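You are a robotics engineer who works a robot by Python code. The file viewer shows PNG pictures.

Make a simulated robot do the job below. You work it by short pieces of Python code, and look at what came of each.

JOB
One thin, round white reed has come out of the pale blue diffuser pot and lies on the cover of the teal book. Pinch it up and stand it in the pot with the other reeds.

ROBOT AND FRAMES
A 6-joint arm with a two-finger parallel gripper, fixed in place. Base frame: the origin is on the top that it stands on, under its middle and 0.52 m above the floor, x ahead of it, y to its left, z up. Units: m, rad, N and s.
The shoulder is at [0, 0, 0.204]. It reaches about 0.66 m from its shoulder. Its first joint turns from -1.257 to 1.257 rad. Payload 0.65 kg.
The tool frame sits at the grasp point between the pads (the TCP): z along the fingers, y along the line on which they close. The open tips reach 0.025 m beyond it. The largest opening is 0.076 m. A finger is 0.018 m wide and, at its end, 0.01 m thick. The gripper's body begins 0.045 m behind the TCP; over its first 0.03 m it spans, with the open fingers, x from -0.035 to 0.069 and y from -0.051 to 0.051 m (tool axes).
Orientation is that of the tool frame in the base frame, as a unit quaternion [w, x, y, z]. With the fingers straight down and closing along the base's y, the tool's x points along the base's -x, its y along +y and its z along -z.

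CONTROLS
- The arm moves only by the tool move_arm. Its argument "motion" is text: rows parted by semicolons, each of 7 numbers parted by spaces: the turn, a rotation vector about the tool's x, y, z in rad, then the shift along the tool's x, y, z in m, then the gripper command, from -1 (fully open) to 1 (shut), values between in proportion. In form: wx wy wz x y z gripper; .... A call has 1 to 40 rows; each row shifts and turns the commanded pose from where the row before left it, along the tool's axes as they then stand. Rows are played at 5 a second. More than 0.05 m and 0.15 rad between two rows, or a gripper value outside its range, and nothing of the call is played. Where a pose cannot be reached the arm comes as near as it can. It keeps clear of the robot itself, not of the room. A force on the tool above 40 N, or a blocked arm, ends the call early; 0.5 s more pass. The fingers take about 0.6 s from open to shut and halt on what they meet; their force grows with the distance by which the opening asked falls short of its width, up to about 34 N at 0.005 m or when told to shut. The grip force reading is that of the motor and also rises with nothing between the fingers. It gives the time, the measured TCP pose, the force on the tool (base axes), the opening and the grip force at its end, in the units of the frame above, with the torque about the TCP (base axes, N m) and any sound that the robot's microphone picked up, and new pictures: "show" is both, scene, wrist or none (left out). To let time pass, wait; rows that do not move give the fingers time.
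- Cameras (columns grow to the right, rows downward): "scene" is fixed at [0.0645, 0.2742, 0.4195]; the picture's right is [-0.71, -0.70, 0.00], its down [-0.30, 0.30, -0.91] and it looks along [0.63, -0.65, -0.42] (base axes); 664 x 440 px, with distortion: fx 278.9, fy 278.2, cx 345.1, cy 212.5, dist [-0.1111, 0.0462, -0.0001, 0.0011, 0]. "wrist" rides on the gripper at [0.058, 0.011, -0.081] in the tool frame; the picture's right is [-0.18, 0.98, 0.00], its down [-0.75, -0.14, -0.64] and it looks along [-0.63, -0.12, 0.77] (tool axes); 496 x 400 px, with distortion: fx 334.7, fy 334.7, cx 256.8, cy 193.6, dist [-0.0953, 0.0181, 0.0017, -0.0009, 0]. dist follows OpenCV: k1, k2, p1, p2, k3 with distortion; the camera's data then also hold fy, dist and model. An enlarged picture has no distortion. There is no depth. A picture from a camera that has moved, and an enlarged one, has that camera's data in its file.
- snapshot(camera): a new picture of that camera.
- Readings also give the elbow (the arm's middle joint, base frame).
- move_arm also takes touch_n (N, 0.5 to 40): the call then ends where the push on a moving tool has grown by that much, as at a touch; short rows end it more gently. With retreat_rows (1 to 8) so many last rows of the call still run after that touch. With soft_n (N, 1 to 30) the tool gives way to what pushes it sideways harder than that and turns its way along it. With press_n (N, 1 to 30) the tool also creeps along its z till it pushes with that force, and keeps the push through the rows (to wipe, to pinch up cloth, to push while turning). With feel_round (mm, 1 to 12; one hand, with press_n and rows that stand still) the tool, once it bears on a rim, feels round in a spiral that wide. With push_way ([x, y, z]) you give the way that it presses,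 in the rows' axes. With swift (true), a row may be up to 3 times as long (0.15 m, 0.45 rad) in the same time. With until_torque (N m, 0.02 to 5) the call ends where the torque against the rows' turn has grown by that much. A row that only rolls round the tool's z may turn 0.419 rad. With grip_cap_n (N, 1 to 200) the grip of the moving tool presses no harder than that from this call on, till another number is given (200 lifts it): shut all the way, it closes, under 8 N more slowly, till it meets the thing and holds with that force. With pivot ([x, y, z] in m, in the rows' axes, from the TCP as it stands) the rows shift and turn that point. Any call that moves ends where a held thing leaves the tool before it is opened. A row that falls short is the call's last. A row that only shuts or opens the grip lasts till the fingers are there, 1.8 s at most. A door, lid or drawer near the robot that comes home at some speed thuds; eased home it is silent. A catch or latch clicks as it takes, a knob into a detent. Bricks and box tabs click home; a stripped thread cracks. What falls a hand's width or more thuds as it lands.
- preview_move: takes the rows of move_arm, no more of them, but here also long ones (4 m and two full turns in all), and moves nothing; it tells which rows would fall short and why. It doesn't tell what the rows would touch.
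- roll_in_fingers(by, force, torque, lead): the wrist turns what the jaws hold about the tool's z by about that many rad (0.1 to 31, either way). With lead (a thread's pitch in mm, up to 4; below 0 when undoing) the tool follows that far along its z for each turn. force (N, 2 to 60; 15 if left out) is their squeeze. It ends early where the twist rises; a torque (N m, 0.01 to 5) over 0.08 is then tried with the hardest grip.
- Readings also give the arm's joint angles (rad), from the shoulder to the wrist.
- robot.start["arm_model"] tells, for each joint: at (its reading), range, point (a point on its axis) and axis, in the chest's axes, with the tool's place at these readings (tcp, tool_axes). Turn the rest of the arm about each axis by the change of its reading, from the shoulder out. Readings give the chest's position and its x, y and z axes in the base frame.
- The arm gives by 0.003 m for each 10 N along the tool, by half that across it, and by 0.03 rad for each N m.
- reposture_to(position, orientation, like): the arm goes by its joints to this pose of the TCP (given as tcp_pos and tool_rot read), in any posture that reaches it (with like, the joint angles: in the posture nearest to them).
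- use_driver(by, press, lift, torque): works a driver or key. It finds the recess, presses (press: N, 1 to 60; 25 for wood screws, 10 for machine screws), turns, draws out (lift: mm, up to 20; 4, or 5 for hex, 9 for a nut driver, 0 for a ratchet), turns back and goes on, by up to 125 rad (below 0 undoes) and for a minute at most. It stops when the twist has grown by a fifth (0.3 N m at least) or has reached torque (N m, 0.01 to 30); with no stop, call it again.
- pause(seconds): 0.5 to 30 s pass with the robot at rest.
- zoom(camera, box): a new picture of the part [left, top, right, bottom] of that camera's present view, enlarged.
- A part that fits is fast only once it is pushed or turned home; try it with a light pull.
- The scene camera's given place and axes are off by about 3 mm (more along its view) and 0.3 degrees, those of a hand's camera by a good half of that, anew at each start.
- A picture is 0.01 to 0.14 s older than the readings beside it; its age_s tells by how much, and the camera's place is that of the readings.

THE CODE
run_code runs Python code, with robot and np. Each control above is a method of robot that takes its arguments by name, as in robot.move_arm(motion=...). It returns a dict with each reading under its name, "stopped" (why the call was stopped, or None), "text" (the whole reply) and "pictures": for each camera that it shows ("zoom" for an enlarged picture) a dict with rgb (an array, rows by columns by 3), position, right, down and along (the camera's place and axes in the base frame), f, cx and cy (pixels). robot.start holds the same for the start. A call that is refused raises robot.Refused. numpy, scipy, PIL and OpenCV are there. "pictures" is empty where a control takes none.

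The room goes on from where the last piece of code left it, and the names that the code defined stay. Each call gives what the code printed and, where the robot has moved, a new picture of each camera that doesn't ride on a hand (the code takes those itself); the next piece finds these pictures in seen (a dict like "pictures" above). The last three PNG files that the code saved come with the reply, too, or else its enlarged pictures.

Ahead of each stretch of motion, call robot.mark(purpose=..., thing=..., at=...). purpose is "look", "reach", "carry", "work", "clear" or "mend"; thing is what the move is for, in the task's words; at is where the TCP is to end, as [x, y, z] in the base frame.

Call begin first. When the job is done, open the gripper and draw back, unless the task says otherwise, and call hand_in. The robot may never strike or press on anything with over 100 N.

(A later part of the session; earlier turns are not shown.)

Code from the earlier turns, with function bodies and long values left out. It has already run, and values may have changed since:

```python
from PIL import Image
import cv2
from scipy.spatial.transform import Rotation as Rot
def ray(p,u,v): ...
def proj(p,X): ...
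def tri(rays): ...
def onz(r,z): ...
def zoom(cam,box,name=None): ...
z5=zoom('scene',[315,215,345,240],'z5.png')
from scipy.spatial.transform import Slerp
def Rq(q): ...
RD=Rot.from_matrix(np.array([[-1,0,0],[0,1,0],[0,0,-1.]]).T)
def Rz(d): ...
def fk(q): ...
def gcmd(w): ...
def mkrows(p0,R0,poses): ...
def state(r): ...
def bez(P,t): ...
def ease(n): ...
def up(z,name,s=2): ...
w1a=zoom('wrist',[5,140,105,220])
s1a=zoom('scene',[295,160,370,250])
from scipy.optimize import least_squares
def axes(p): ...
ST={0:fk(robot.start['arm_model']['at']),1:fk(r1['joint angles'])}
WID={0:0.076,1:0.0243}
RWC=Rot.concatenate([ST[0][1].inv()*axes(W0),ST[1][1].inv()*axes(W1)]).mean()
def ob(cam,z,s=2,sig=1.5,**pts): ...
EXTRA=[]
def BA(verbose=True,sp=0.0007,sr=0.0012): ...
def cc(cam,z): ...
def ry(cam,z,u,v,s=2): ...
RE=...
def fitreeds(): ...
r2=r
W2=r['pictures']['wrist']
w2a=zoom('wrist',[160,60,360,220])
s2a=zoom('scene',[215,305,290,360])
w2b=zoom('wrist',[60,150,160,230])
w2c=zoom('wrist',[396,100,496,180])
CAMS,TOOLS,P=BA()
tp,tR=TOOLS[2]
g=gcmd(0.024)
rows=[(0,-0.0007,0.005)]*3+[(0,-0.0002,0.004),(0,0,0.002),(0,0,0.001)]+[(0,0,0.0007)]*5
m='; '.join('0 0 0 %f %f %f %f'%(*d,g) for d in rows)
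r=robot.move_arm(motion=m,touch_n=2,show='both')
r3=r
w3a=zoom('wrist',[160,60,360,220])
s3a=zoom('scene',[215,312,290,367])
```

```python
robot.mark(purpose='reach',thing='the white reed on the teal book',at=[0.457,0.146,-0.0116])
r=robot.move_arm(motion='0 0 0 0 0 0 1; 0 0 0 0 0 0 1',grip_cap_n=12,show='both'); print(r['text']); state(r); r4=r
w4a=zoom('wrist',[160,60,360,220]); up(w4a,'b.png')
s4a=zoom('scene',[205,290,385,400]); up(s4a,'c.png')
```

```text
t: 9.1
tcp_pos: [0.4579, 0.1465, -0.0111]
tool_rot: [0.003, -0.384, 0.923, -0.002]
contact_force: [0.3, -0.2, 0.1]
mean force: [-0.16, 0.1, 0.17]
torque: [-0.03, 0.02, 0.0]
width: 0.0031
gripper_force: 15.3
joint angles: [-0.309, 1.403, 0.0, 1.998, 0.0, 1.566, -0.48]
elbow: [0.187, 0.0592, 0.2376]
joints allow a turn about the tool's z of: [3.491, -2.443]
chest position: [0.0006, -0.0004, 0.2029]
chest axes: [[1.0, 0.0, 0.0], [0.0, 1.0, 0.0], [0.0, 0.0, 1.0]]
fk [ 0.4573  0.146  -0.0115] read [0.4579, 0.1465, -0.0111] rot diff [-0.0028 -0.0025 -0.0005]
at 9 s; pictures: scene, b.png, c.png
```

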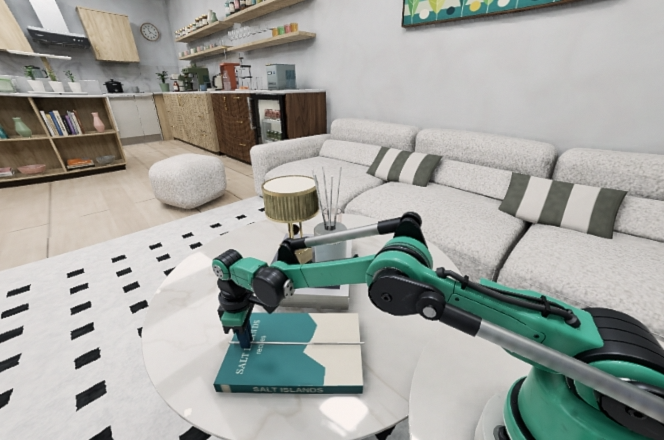

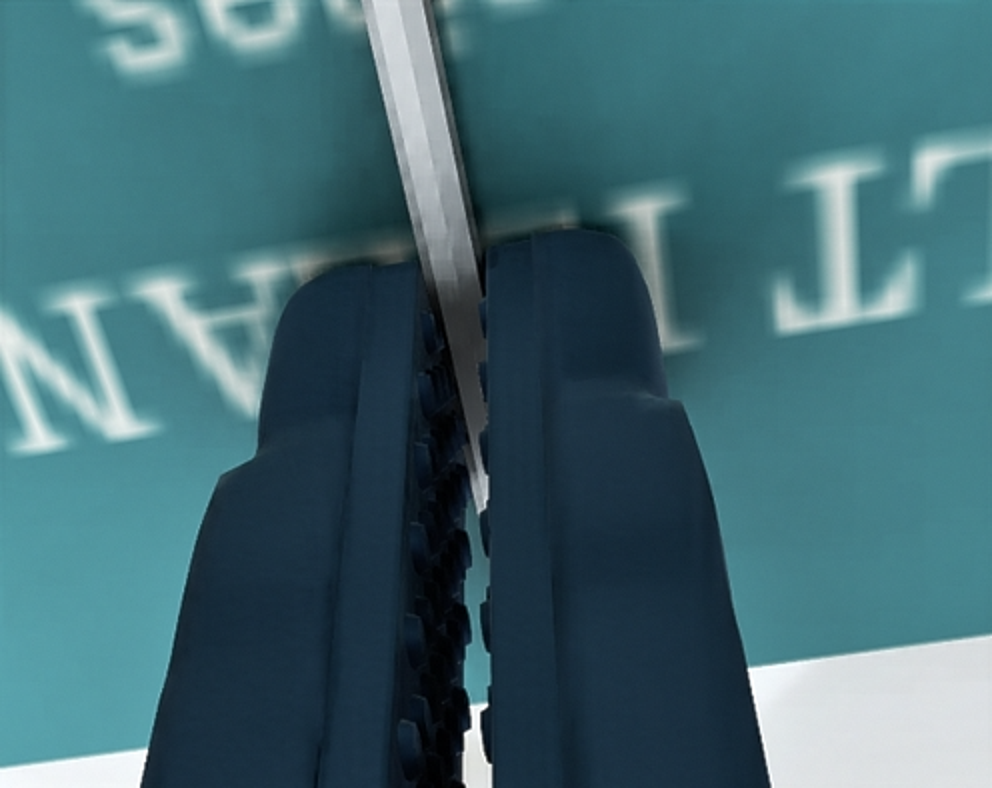

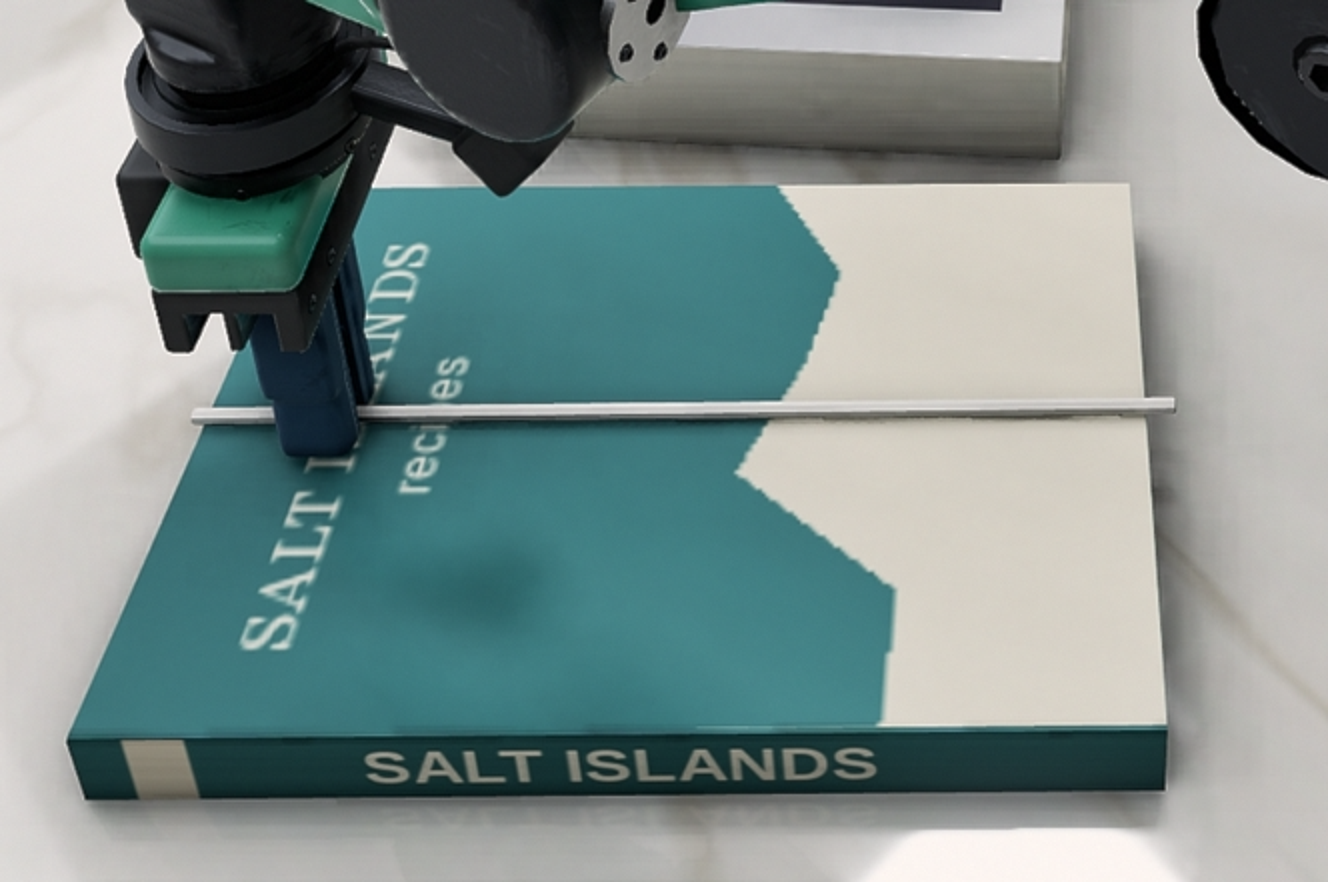

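```python
ST[3]=fk(r3['joint angles']); WID[3]=0.0243
ob(3,w3a,sig=3,rfar=(561,727)); ob('s',s3a,sig=4,F3m=(686,412))
EXTRA.append(lambda P,t:[(t[3][0][2]-0.025-P['v2'][2])/0.0003])
CAMS,TOOLS,P=BA(False); print(P['mouth'],P['top1a'],np.linalg.norm(P['rfar']-P['rnear']))
tp,tR=TOOLS[3]
for n in('rfar','rnear'): print(n,tR.inv().apply(P[n]-tp))
TIP=np.array([0.2307,0,0.0228]); TOP=np.array([-0.0362,0,0.0228])
M=P['mouth']; HY=25
RI=Rz(HY)*Rot.from_euler('y',-90,degrees=True)*RD
h=RI.apply([0,0,1])
cp,cR=fk(r['joint angles'])
tipE=M-0.022*h+[0,0,0.022]
pE=tipE-RI.apply(TIP)
sl=Slerp([0,1],Rot.concatenate([cR,RI]))
def sm(t): t=np.clip(t,0,1); return 3*t*t-2*t**3
def path(t):
    p=bez([cp,cp+[0,0,0.17],[0.40,0.08,0.38],pE-0.15*h+[0,-0.01,0.02],pE],t)
    x=np.clip((t-0.04)/0.8,0,1)
    return p,sl(0.5*x+0.5*sm(x))
REEDS=fitreeds()
def segd(a,b,c,d):
    A=a+np.linspace(0,1,200)[:,None]*(b-a); u=d-c; t=np.clip((A-c)@u/(u@u),0,1); return np.linalg.norm(A-c-t[:,None]*u,axis=1).min()
for t in np.linspace(0,1,21):
    p,R=path(t); tip=p+R.apply(TIP); top=p+R.apply(TOP); w=p-R.apply([0,0,0.166])
    print('%.2f'%t,p,'tip',tip,'wrist',w,'reeds %.3f'%min(segd(tip,top,*v) for v in REEDS.values()),'pot axis %.3f'%segd(tip,top,M,M-[0,0,0.13]))
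ts1=np.array([0.008,0.03,0.065,0.11,0.16,0.2])
ts2=0.2+0.8*ease(22)
print(robot.preview_move(motion=mkrows(cp,cR,[(*path(t),1) for t in [*ts1,*ts2]]))['text'])
robot.mark(purpose='carry',thing='the white reed, to the diffuser pot',at=[float(v) for v in pE])
r=robot.move_arm(motion=mkrows(cp,cR,[(*path(t),1) for t in ts1]),show='both'); print(r['text']); state(r); r5=r; print(path(0.2)[0])
w5a=zoom('wrist',[160,60,360,220]); up(w5a,'b.png')
s5a=zoom('scene',[200,230,385,380]); up(s5a,'c.png')
```

```text
s lb [ 2.352  -0.0404]
0 lb [1.8271 0.687 ]
cost 12.344129580940331 n 82
[-0.0031  0.0021  0.0019 -0.0027  0.0006 -0.0027  0.0007  0.0001  0.0004
 -0.0004 -0.0011 -0.0014 -0.0001  0.0002 -0.0003]
[[ 0.     -0.      0.      0.     -0.0002 -0.0001]
 [ 0.0002  0.0001 -0.0002 -0.      0.0001  0.0003]
 [-0.0003 -0.0001 -0.0003 -0.      0.0001 -0.    ]
 [ 0.0002  0.      0.0004  0.0001 -0.0001 -0.    ]]
[ 0.4883 -0.112   0.1122] [ 0.4902 -0.0751  0.251 ] 0.26689421403636493
rfar [-0.0362  0.0008  0.0232]
rnear [0.2307 0.0014 0.0219]
1a mouth [ 0.3011 13.6373] top [  2.1303  36.8311 138.6152] bottom [  -1.3054   -6.7333 -121.7429] res 0.28
1b mouth [16.344  -1.2131] top [ 32.4644  18.4725 139.2966] bottom [   2.4097  -18.229  -120.4066] res 0.08
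2 mouth [ 6.7229 -3.6102] top [ 38.1679 -15.8931 138.7303] bottom [ -19.9745    6.8181 -117.7842] res 0.02
3 mouth [-6.0246  8.8092] top [-41.155   29.7284 142.9986] bottom [  21.2029   -7.4039 -110.8295] res 0.64
4 mouth [ -2.5392 -11.9001] top [ -0.44   -34.0136 141.2503] bottom [  -4.3158    6.8152 -119.5446] res 0.38
0.00 [ 0.4573  0.146  -0.0115] tip [ 0.2948 -0.0177 -0.0352] wrist [0.4565 0.1457 0.1545] reeds 0.243 pot axis 0.204
0.05 [0.4564 0.1449 0.0232] tip [ 0.2939 -0.0183 -0.0029] wrist [0.4543 0.1437 0.1892] reeds 0.225 pot axis 0.204
0.10 [0.454  0.1415 0.0586] tip [ 0.2914 -0.0188  0.0186] wrist [0.4435 0.1345 0.2241] reeds 0.213 pot axis 0.205
0.15 [0.45   0.1354 0.0941] tip [ 0.2883 -0.0206  0.0369] wrist [0.429  0.1213 0.2582] reeds 0.204 pot axis 0.204
0.20 [0.4447 0.1264 0.129 ] tip [ 0.2856 -0.0235  0.052 ] wrist [0.4114 0.1043 0.2901] reeds 0.195 pot axis 0.203
0.25 [0.4383 0.1146 0.1629] tip [ 0.2839 -0.0275  0.0643] wrist [0.3913 0.0838 0.3191] reeds 0.186 pot axis 0.200
0.30 [0.431  0.0998 0.1951] tip [ 0.2839 -0.0323  0.0742] wrist [0.3696 0.0604 0.3442] reeds 0.174 pot axis 0.195
0.35 [0.4231 0.0823 0.2253] tip [ 0.286  -0.038   0.0823] wrist [0.347  0.0346 0.3649] reeds 0.160 pot axis 0.191
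0.40 [0.4149 0.0623 0.2531] tip [ 0.2905 -0.0446  0.0892] wrist [0.3244 0.007  0.3809] reeds 0.144 pot axis 0.186
0.45 [0.4067 0.0401 0.2782] tip [ 0.2976 -0.052   0.0956] wrist [ 0.3028 -0.0216  0.3921] reeds 0.125 pot axis 0.180
0.50 [0.3988 0.0163 0.3005] tip [ 0.307  -0.0602  0.1018] wrist [ 0.283  -0.0505  0.3988] reeds 0.106 pot axis 0.174
0.55 [ 0.3918 -0.0085  0.3197] tip [ 0.3186 -0.0692  0.1082] wrist [ 0.2657 -0.079   0.4014] reeds 0.090 pot axis 0.166
0.60 [ 0.386  -0.0338  0.3357] tip [ 0.3319 -0.0789  0.1148] wrist [ 0.2516 -0.1065  0.4006] reeds 0.077 pot axis 0.155
0.65 [ 0.3819 -0.0586  0.3487] tip [ 0.3467 -0.0891  0.1215] wrist [ 0.2411 -0.1323  0.397 ] reeds 0.069 pot axis 0.142
0.70 [ 0.3799 -0.0822  0.3585] tip [ 0.3626 -0.0993  0.128 ] wrist [ 0.2348 -0.1556  0.3913] reeds 0.063 pot axis 0.127
0.75 [ 0.3808 -0.1034  0.3654] tip [ 0.3794 -0.109   0.1337] wrist [ 0.2327 -0.1759  0.3844] reeds 0.059 pot axis 0.111
0.80 [ 0.385  -0.1211  0.3696] tip [ 0.3971 -0.1173  0.1381] wrist [ 0.2352 -0.1923  0.3769] reeds 0.056 pot axis 0.095
0.85 [ 0.3931 -0.1341  0.3712] tip [ 0.4138 -0.1245  0.1405] wrist [ 0.2427 -0.2043  0.3712] reeds 0.054 pot axis 0.081
0.90 [ 0.4058 -0.1411  0.3707] tip [ 0.4265 -0.1314  0.14  ] wrist [ 0.2554 -0.2112  0.3707] reeds 0.053 pot axis 0.071
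0.95 [ 0.4238 -0.1406  0.3685] tip [ 0.4444 -0.1309  0.1378] wrist [ 0.2733 -0.2107  0.3685] reeds 0.042 pot axis 0.054
1.00 [ 0.4477 -0.131   0.3649] tip [ 0.4684 -0.1213  0.1342] wrist [ 0.2973 -0.2011  0.3649] reeds 0.019 pot axis 0.031
every row is in reach
t: 10.7
tcp_pos: [0.4426, 0.1276, 0.1312]
tool_rot: [0.118, -0.363, 0.924, 0.026]
contact_force: [-0.1, -0.4, 0.4]
torque: [0.0, -0.04, -0.03]
width: 0.0031
gripper_force: 13.8
joint angles: [-0.25, 0.73, 0.0, 1.883, 0.084, 1.342, -0.508]
elbow: [0.1297, 0.0324, 0.3544]
joints allow a turn about the tool's z of: [3.491, -2.443]
chest position: [0.0006, -0.0004, 0.2029]
chest axes: [[1.0, 0.0, 0.0], [0.0, 1.0, 0.0], [0.0, 0.0, 1.0]]
fk [0.4437 0.1273 0.1305] read [0.4426, 0.1276, 0.1312] rot diff [-0.0017  0.0004  0.0002]
[0.4447 0.1264 0.129 ]
at 11 s; pictures: scene, b.png, c.png
```

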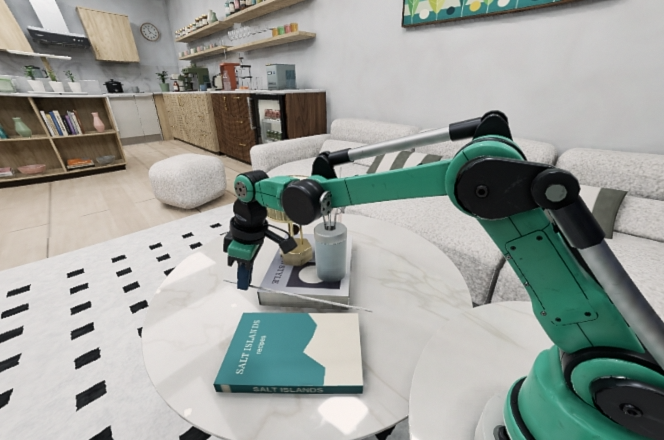

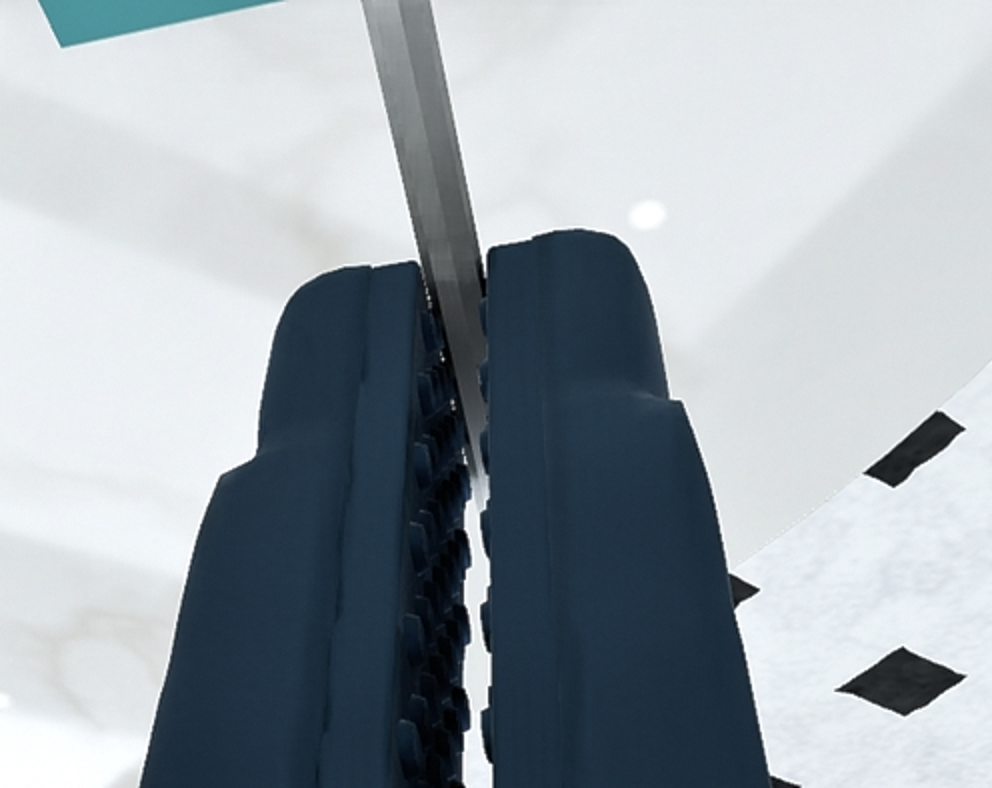

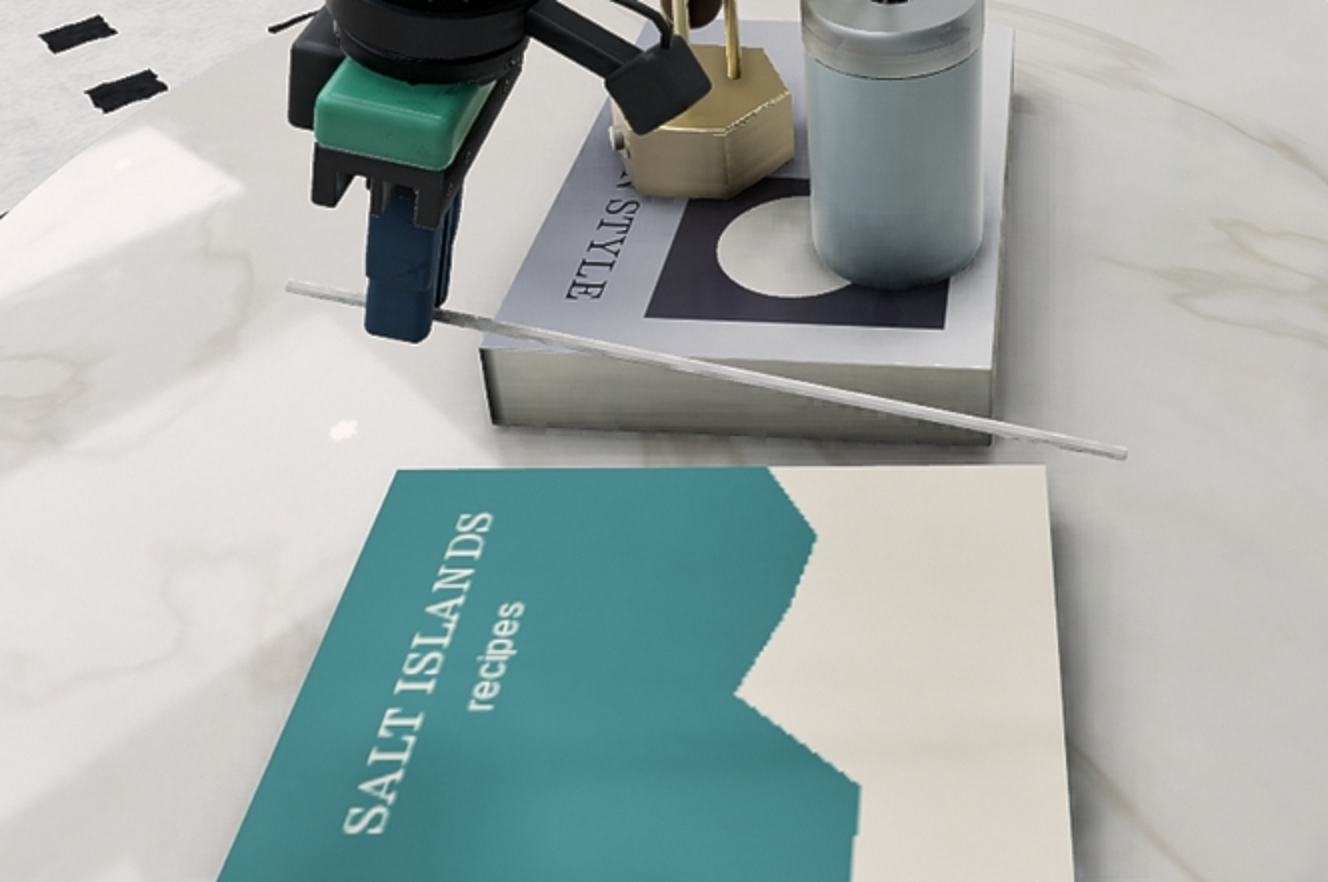

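```python
def intool(r,rayw,y=0):
    p,R=fk(r['joint angles']); o=R.inv().apply(rayw[0]-p); d=R.inv().apply(rayw[1]); return o+d*(y-o[1])/d[1]
print(intool(r4,ry('s',s4a,1175,405)),intool(r4,ry('s',s4a,193,416)))
print(intool(r5,ry('s',s5a,1127,454)),intool(r5,ry('s',s5a,287,286)))
print(proj(cc('s',s5a),[P['tFL'],P['tFR'],P['v2']])*2+.5)
```

```text
[0.2307 0.     0.0219] [-0.0365  0.      0.0229]
[0.231  0.     0.0214] [-0.0359  0.      0.0229]
[[ 395.8741  470.3134]
 [1044.9603  465.2132]
 [ 734.3645  694.8955]]
at 11 s; pictures: none, as the robot has not moved
```

```python
TIP=np.array([0.2308,0,0.0217])
RE['3']['w']=[(w1a,(508,404)),(w1a,(400,494)),(w1a,(310,569))]
def fitreeds():
    out={}
    for n,d in RE.items():
        rt=ry('s',s1a,*d['top']); rs=[ry('s',s1a,*q) for q in d['s']]+[ry(1,z,*q) for z,q in d['w']]
        def f(x):
            A=np.array([x[0],x[1],P['mouth'][2]]);B=x[2:5];u=(B-A)/np.linalg.norm(B-A)
            e=list(np.cross(B-rt[0],rt[1]))
            for o,dd in rs:
                nn=np.cross(u,dd);e.append((o-A)@nn/np.linalg.norm(nn))
            e.append((B[2]-P['top1a'][2])*0.3); e.append(max(0,np.linalg.norm(A-P['mouth'])-0.012))
            return np.array(e)*1000
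        so=least_squares(f,[*P['mouth'][:2],*onz(rt,0.25)])
        A=np.array([*so.x[:2],P['mouth'][2]]);B=so.x[2:]; u=(B-A)/np.linalg.norm(B-A); out[n]=(B-0.267*u,B)
        print(n,'mouth',(A-P['mouth'])[:2]*1000,'top',(B-P['mouth'])*1000,'bottom',(B-0.267*u-P['mouth'])*1000,'res',np.abs(so.fun).max().round(2))
    return out
REEDS=fitreeds()
def overlay(cam,z,name,extra=[],s=2):
    im=cv2.resize(z['rgb'],None,fx=s,fy=s,interpolation=cv2.INTER_CUBIC).copy(); q=cc(cam,z)
    px=lambda X:np.round((proj(q,X)+.5)*s-.5).astype(int)
    for n,(A,B) in REEDS.items():
        a_,b_=px([A,B]); cv2.line(im,tuple(map(int,a_)),tuple(map(int,b_)),(255,0,0),1)
    th=np.linspace(0,6.283,40)
    for c_ in px(M+0.013*np.stack([np.cos(th),np.sin(th),0*th],1)): cv2.circle(im,tuple(map(int,c_)),1,(0,255,0),-1)
    for X in extra: cv2.circle(im,tuple(map(int,px(X)[0])),3,(0,0,255),-1)
    Image.fromarray(im).save(name)
overlay(1,w1a,'a.png'); overlay('s',z5,'b.png')
best=[]
for mx in np.arange(-8,3):
  for my in np.arange(-6,5):
    for bx in np.arange(-20,16,3):
      for by in np.arange(-18,19,3):
        if np.hypot(bx,by)>20: continue
        A=M+np.array([mx,my,0])/1000; B=M+np.array([bx,by,-123])/1000; u=(A-B)/np.linalg.norm(A-B)
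        cl=[11-np.hypot(mx,my)]+[segd(B,B+0.267*u,*v)*1000-4 for v in REEDS.values()]
        best.append((min(cl),mx,my,bx,by,np.round(cl,1)))
best.sort(key=lambda x:-x[0])
for b_ in best[:10]: print(b_)
print([b_ for b_ in best if abs(b_[1]-b_[3])<=1 and abs(b_[2]-b_[4])<=1][:3])
```

```text
1a mouth [ 2.0557 11.9238] top [  1.9568  36.9813 138.687 ] bottom [   2.1442  -10.4908 -124.0588] res 0.34
1b mouth [11.8367  2.3371] top [ 33.701   17.4895 138.8434] bottom [  -7.5936  -11.1284 -123.3869] res 0.43
2 mouth [ 6.7241 -3.6115] top [ 38.1622 -15.8871 138.733 ] bottom [ -20.6277    7.0684 -120.7006] res 0.02
3 mouth [-6.1472  8.929 ] top [-33.8748  22.9495 139.8593] bottom [  17.7991   -3.1795 -120.7862] res 0.34
4 mouth [ -2.6884 -11.7045] top [  3.1728 -37.6451 139.7767] bottom [  -7.826    11.0331 -122.5179] res 0.44
(np.float64(2.82740193520769), np.int64(-8), np.int64(0), np.int64(-8), np.int64(18), array([ 3. ,  6.1, 11.6,  3.1,  3. ,  2.8]))
(np.float64(2.7968461031435066), np.int64(-8), np.int64(0), np.int64(-17), np.int64(-6), array([ 3. , 10.5,  6.7,  3.1,  5.1,  2.8]))
(np.float64(2.753788748764679), np.int64(-8), np.int64(2), np.int64(-17), np.int64(-9), array([ 2.8, 10. ,  5.7,  3.4,  3. ,  2.8]))
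(np.float64(2.7531715296556563), np.int64(-8), np.int64(1), np.int64(-17), np.int64(-6), array([ 2.9, 10.2,  6.7,  2.8,  4.1,  2.9]))
(np.float64(2.739014412915571), np.int64(-8), np.int64(1), np.int64(-17), np.int64(-9), array([ 2.9, 10.5,  5.7,  3.8,  4. ,  2.7]))
(np.float64(2.710808822403667), np.int64(-8), np.int64(-1), np.int64(-17), np.int64(-6), array([ 2.9, 10.9,  6.7,  3.5,  6.1,  2.7]))
(np.float64(2.662820728385239), np.int64(-8), np.int64(0), np.int64(-17), np.int64(-9), array([ 3. , 11. ,  5.7,  4.1,  5. ,  2.7]))
(np.float64(2.62413586903698), np.int64(-8), np.int64(0), np.int64(-5), np.int64(18), array([ 3. ,  5.2, 10.8,  2.8,  2.6,  3.4]))
(np.float64(2.6187875608591042), np.int64(-8), np.int64(-2), np.int64(-17), np.int64(-6), array([ 2.8, 11.2,  6.7,  3.8,  7. ,  2.6]))
(np.float64(2.581380517557551), np.int64(-8), np.int64(-1), np.int64(-17), np.int64(-9), array([ 2.9, 11.4,  5.7,  4.5,  6.1,  2.6]))
[(np.float64(-0.07560829667539393), np.int64(-8), np.int64(-6), np.int64(-8), np.int64(-6), array([ 1. ,  6.1,  0.4,  3.6, 10.2, -0.1])), (np.float64(-0.22682684861995162), np.int64(-8), np.int64(-5), np.int64(-8), np.int64(-6), array([ 1.6,  6.1,  0.5,  3.1,  9.4, -0.2])), (np.float64(-0.6025966336644575), np.int64(-8), np.int64(-4), np.int64(-8), np.int64(-3), array([ 2.1,  6.1,  2.8,  1.3,  8.2, -0.6]))]
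at 11 s; pictures: a.png, b.png
```

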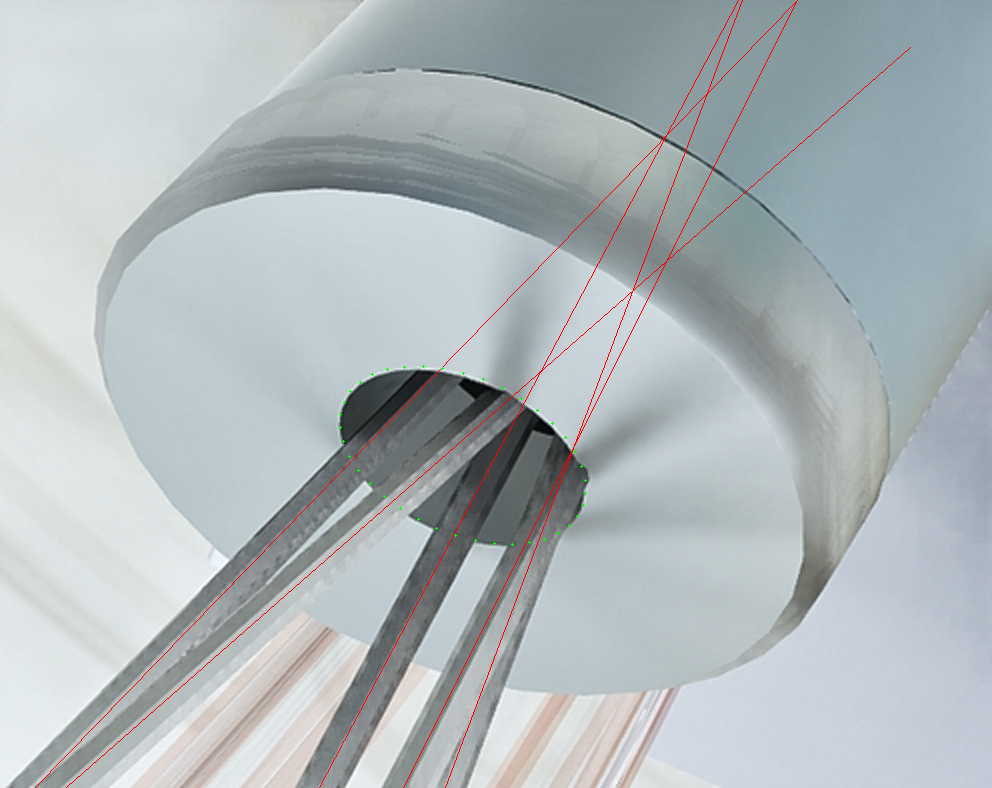

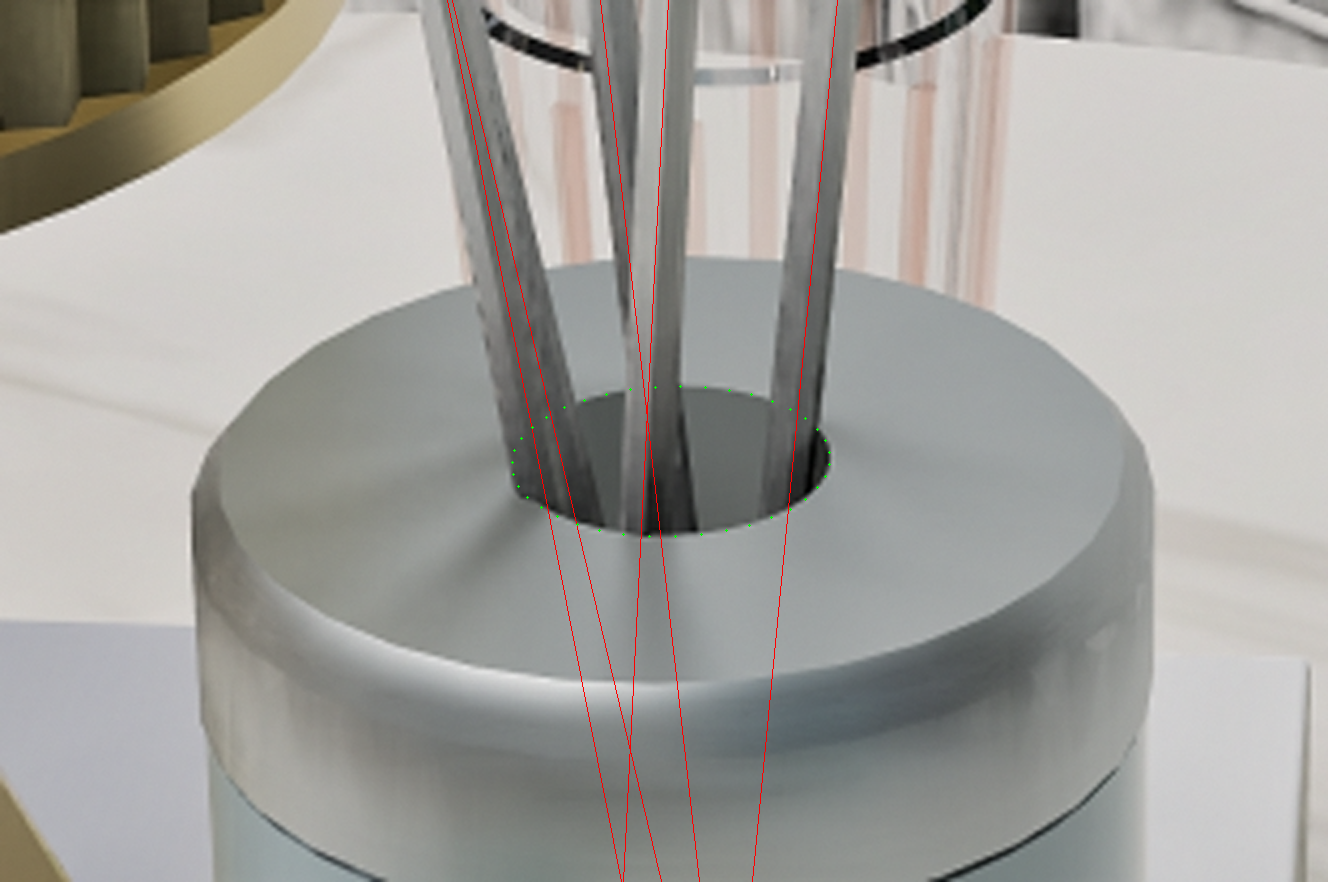

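```python
tipE2=M+np.array([-0.008,-0.003,0.022]); dE=tipE2-RI.apply(TIP)-pE
def path2(t):
    p,R=path(t); return p+dE*sm((t-0.4)/0.6),R
n=26; x=np.arange(1,n+1)/n
v=np.minimum(1,0.25+x*5)*np.clip((1.04-x)*2.0,0,1); ts2=0.2+0.8*np.cumsum(v)/v.sum()
poses=[(*path2(t),1) for t in ts2]
print(np.array([p+R.apply(TIP)-M for p,R,_ in poses[-10:]]))
m=mkrows(*path(0.2),poses); print(robot.preview_move(motion=m)['text'])
robot.mark(purpose='carry',thing='the white reed, to the diffuser pot',at=[float(v) for v in poses[-1][0]])
r=robot.move_arm(motion=m,show='both'); print(r['text']); state(r); r6=r; print(poses[-1][0])
p,R=fk(r['joint angles']); print('tip-M',p+R.apply(TIP)-M,'axis',R.apply([1,0,0]))
s6a=zoom('scene',[300,200,360,240]); overlay('s',s6a,'o.png',[p+R.apply(TIP)]); up(s6a,'a.png')
s6b=zoom('scene',[270,80,420,240]); up(s6b,'b.png')
up(r['pictures']['wrist'],'c.png')
print(proj(cc('s',s6a),p+R.apply(TIP))*2+.5, proj(cc('s',s6b),p+R.apply(TOP))*2+.5)
```

```text
[[-0.064  -0.0077  0.0283]
 [-0.0564 -0.0121  0.0282]
 [-0.0482 -0.014   0.0275]
 [-0.0399 -0.014   0.0266]
 [-0.0319 -0.0127  0.0255]
 [-0.0246 -0.0105  0.0244]
 [-0.0183 -0.008   0.0235]
 [-0.0133 -0.0057  0.0228]
 [-0.0098 -0.004   0.0223]
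 [-0.008  -0.003   0.022 ]]
every row is in reach
t: 16.2
tcp_pos: [0.4623, -0.1236, 0.3653]
tool_rot: [0.689, -0.155, 0.692, 0.151]
contact_force: [0.9, 1.0, -0.3]
torque: [-0.04, -0.01, 0.02]
width: 0.0031
gripper_force: 13.9
joint angles: [0.557, 0.347, 0.0, 1.702, 1.566, 0.993, -1.573]
elbow: [0.0577, -0.0363, 0.3893]
joints allow a turn about the tool's z of: [4.538, -1.396]
chest position: [0.0006, -0.0004, 0.2029]
chest axes: [[1.0, 0.0, 0.0], [0.0, 1.0, 0.0], [0.0, 0.0, 1.0]]
fk [ 0.4614 -0.1235  0.3652] read [0.4623, -0.1236, 0.3653] rot diff [-0.0004  0.0013  0.0001]
[ 0.4607 -0.1242  0.365 ]
tip-M [-0.0076 -0.0037  0.0221] axis [-0.0016 -0.0061 -1.    ]
[[742.9743 446.3115]] [[584.927  100.6941]]
at 16 s; pictures: scene, a.png, b.png, c.png
```

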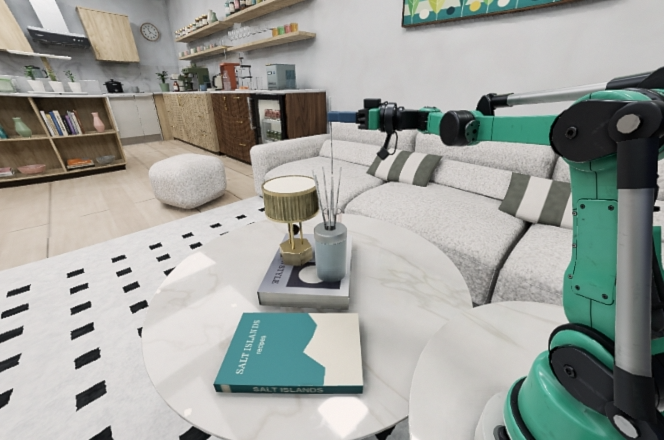

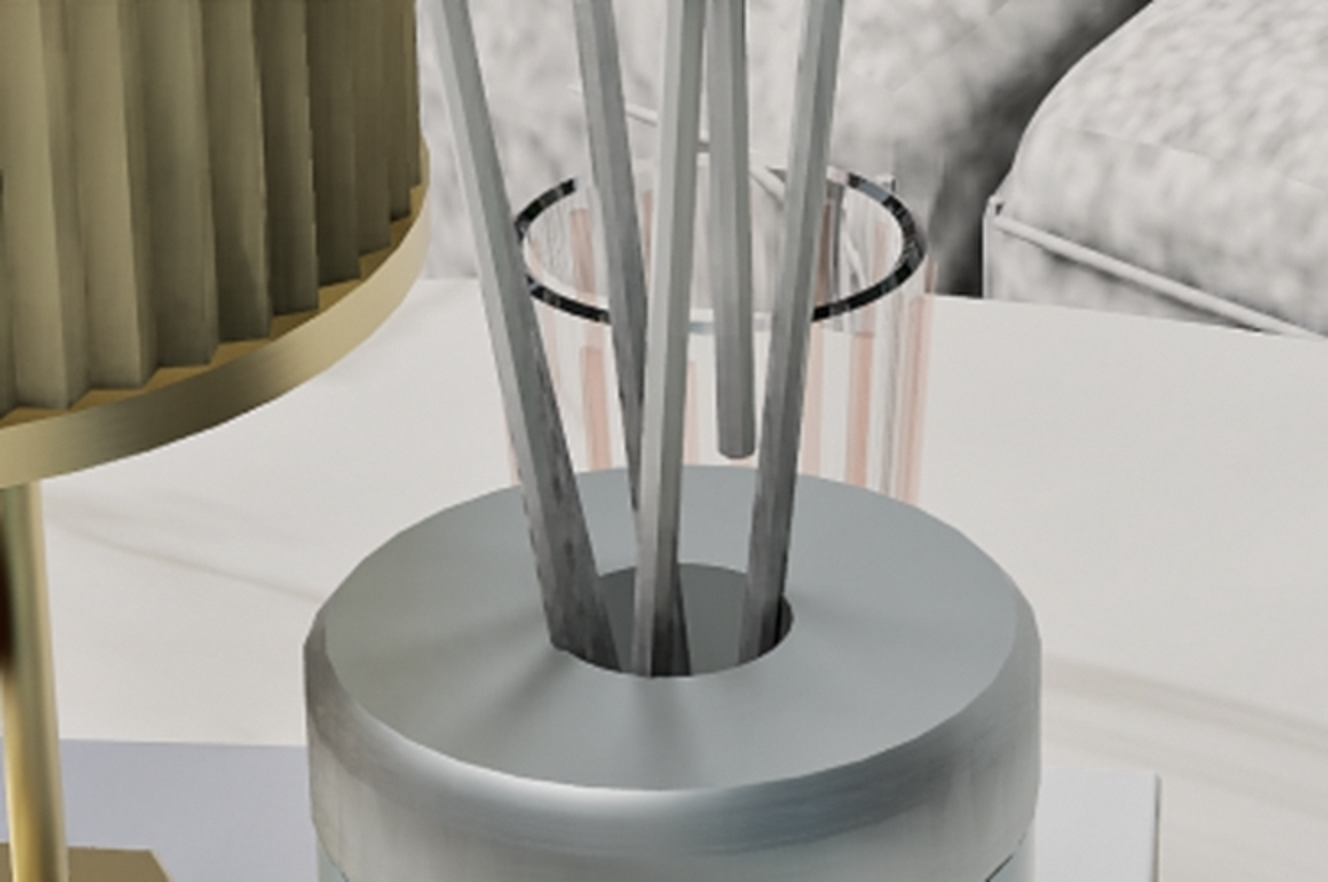

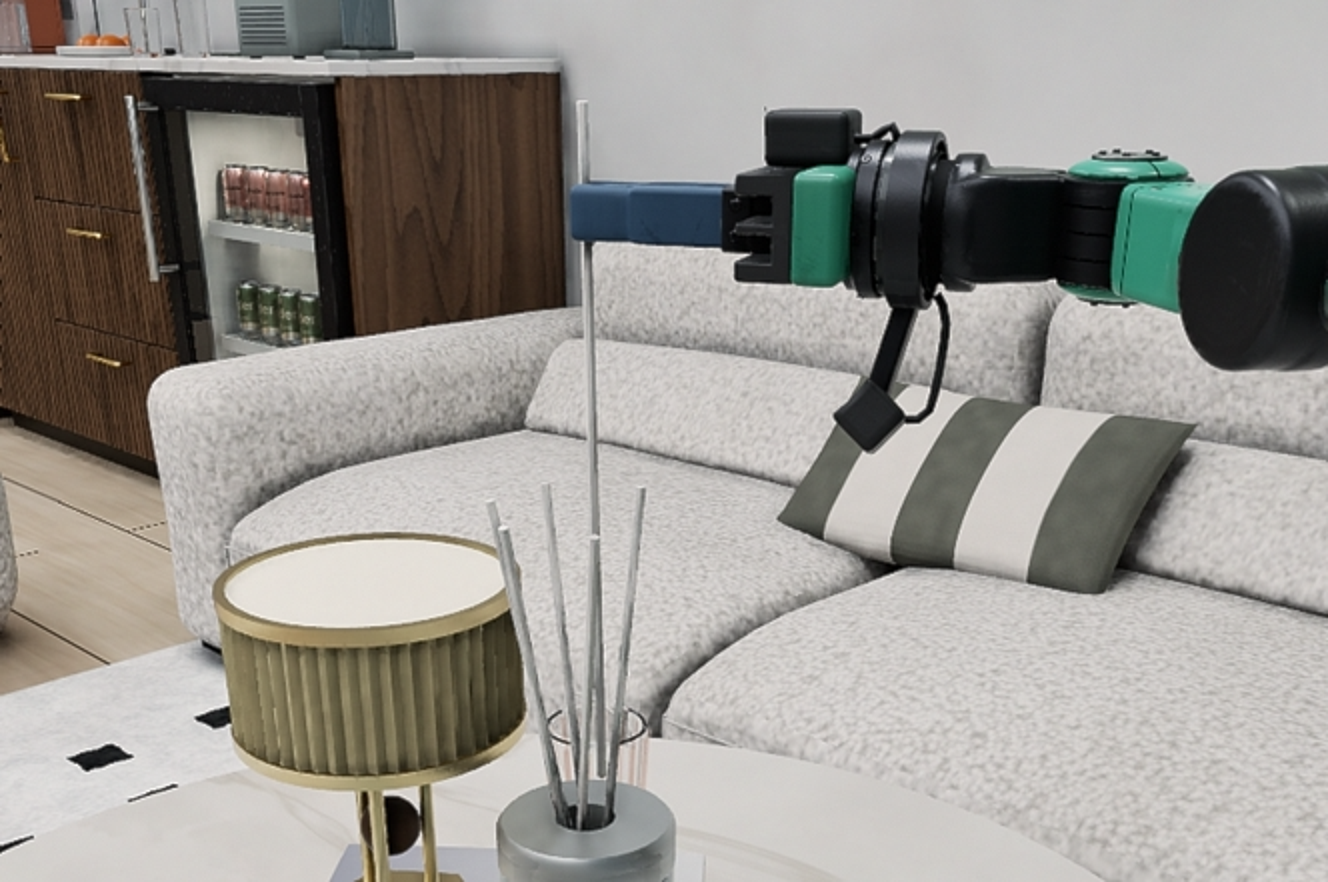

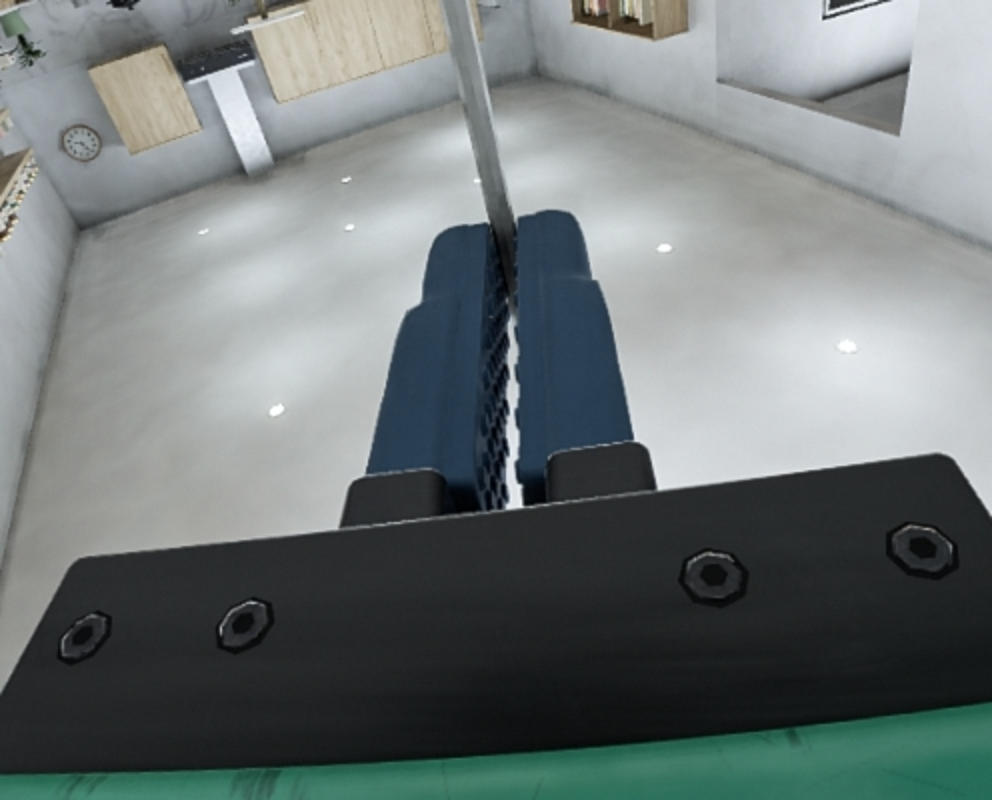

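```python
cp,cR=fk(r['joint angles'])
dz=np.cumsum([0.003]+[0.005]*9+[0.004])
poses=[(cp+np.array([0.0015,0.0012,0])*min(1,(i+1)/3)-[0,0,d],cR,1) for i,d in enumerate(dz)]
robot.mark(purpose='carry',thing='the white reed, into the diffuser pot',at=[0.463,-0.122,0.222])
r=robot.move_arm(motion=mkrows(cp,cR,poses),touch_n=2,show='both'); print(r['text']); state(r); r7=r
p,R=fk(r['joint angles']); print('tip-M',p+R.apply(TIP)-M,'axis',R.apply([1,0,0]))
s7a=zoom('scene',[300,200,360,240]); up(s7a,'a.png')
s7b=zoom('scene',[270,80,420,240]); up(s7b,'b.png')
print(proj(cc('s',s7b),p+R.apply(TOP))*2+.5)
```

```text
t: 18.8
tcp_pos: [0.4627, -0.1217, 0.3145]
tool_rot: [0.689, -0.154, 0.692, 0.151]
contact_force: [-0.2, 0.6, -0.9]
torque: [-0.04, -0.02, -0.01]
width: 0.0031
gripper_force: 13.5
joint angles: [0.55, 0.408, 0.0, 1.944, 1.567, 0.986, -1.573]
elbow: [0.0699, -0.0395, 0.3865]
joints allow a turn about the tool's z of: [4.538, -1.396]
chest position: [0.0006, -0.0004, 0.2029]
chest axes: [[1.0, 0.0, 0.0], [0.0, 1.0, 0.0], [0.0, 0.0, 1.0]]
fk [ 0.4621 -0.121   0.3141] read [0.4627, -0.1217, 0.3145] rot diff [ 0.0002  0.0022 -0.0013]
tip-M [-0.0068 -0.001  -0.029 ] axis [-0.0011 -0.0052 -1.    ]
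[[581.3946 251.542 ]]
at 19 s; pictures: scene, a.png, b.png
```

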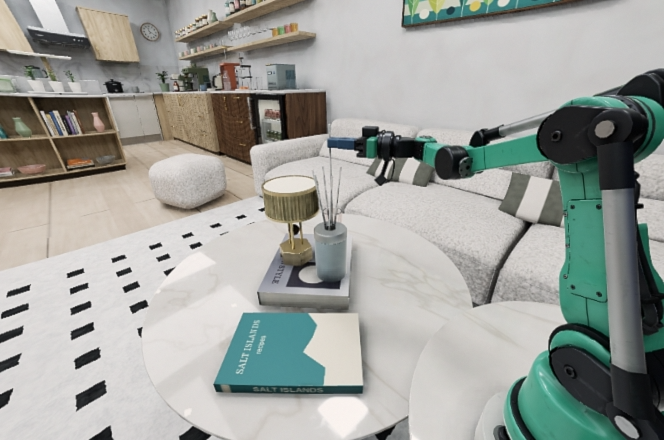

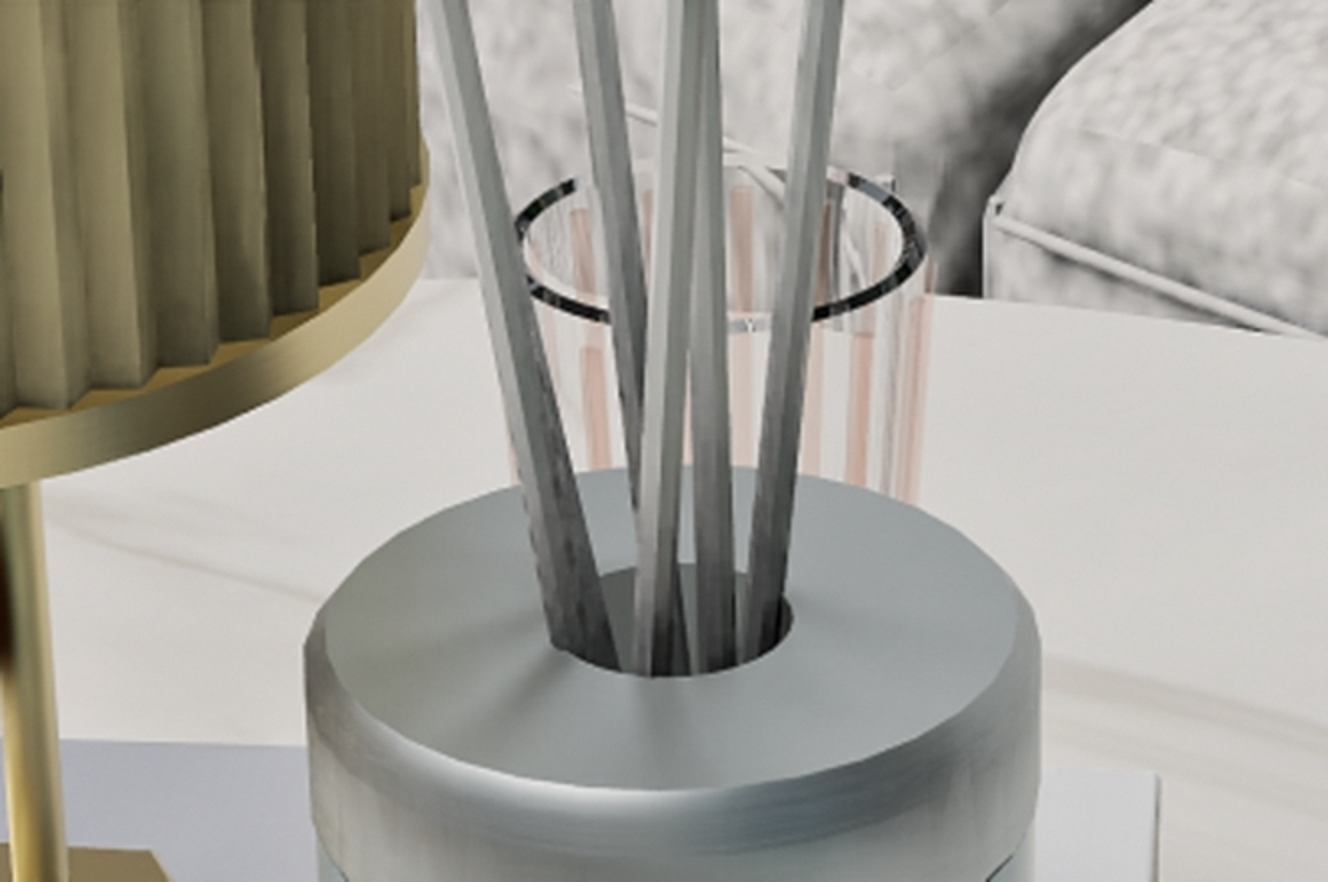

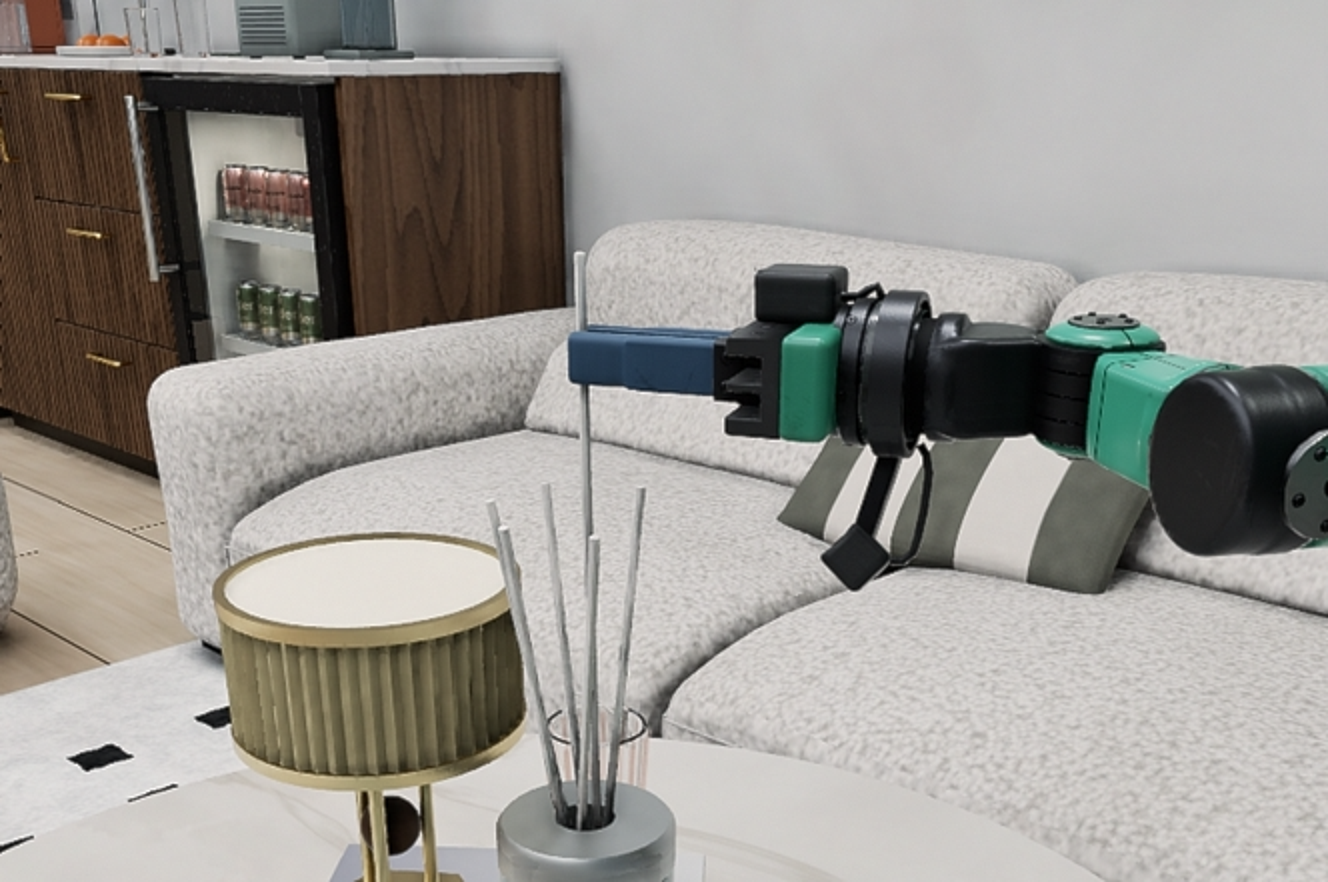

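```python
cp,cR=fk(r['joint angles'])
dz=np.cumsum([0.004]+[0.005]*16+[0.003,0.002,0.002,0.0015,0.0015,0.001,0.001])
print(dz[-1])
poses=[(cp+np.array([0.0005,-0.0015,0])*min(1,(i+1)/10)-[0,0,d],cR,1) for i,d in enumerate(dz)]
m=mkrows(cp,cR,poses); print(robot.preview_move(motion=m)['text'])
robot.mark(purpose='carry',thing='the white reed, into the diffuser pot',at=[0.463,-0.122,0.221])
r=robot.move_arm(motion=m,touch_n=1.8,show='both'); print(r['text']); state(r); r8=r
p,R=fk(r['joint angles']); print('tip-M',p+R.apply(TIP)-M,'axis',R.apply([1,0,0]))
s8a=zoom('scene',[300,200,360,240]); up(s8a,'a.png')
s8b=zoom('scene',[280,150,400,290]); up(s8b,'b.png')
up(r['pictures']['wrist'],'c.png')
print(proj(cc('s',s8b),p+R.apply(TOP))*2+.5)
```

```text
0.09600000000000002
every row is in reach
t: 23.8
tcp_pos: [0.4629, -0.1229, 0.2215]
tool_rot: [0.69, -0.154, 0.691, 0.152]
contact_force: [0.4, 0.4, 0.3]
torque: [0.01, 0.02, 0.01]
width: 0.0031
gripper_force: 13.1
joint angles: [0.553, 0.667, 0.0, 2.342, 1.567, 0.99, -1.573]
elbow: [0.1048, -0.0661, 0.3612]
joints allow a turn about the tool's z of: [4.538, -1.396]
chest position: [0.0006, -0.0004, 0.2029]
chest axes: [[1.0, 0.0, 0.0], [0.0, 1.0, 0.0], [0.0, 0.0, 1.0]]
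stopped in row 23: the force on the tool changed by as much as was asked; the commanded pose now lies on the row's line, as far along as the tool got
fk [ 0.4628 -0.1226  0.2212] read [0.4629, -0.1229, 0.2215] rot diff [ 0.0022 -0.0003 -0.0009]
tip-M [-0.0061 -0.0026 -0.1219] axis [-0.0011 -0.0052 -1.    ]
[[607.3104 118.902 ]]
at 24 s; pictures: scene, a.png, b.png, c.png
```

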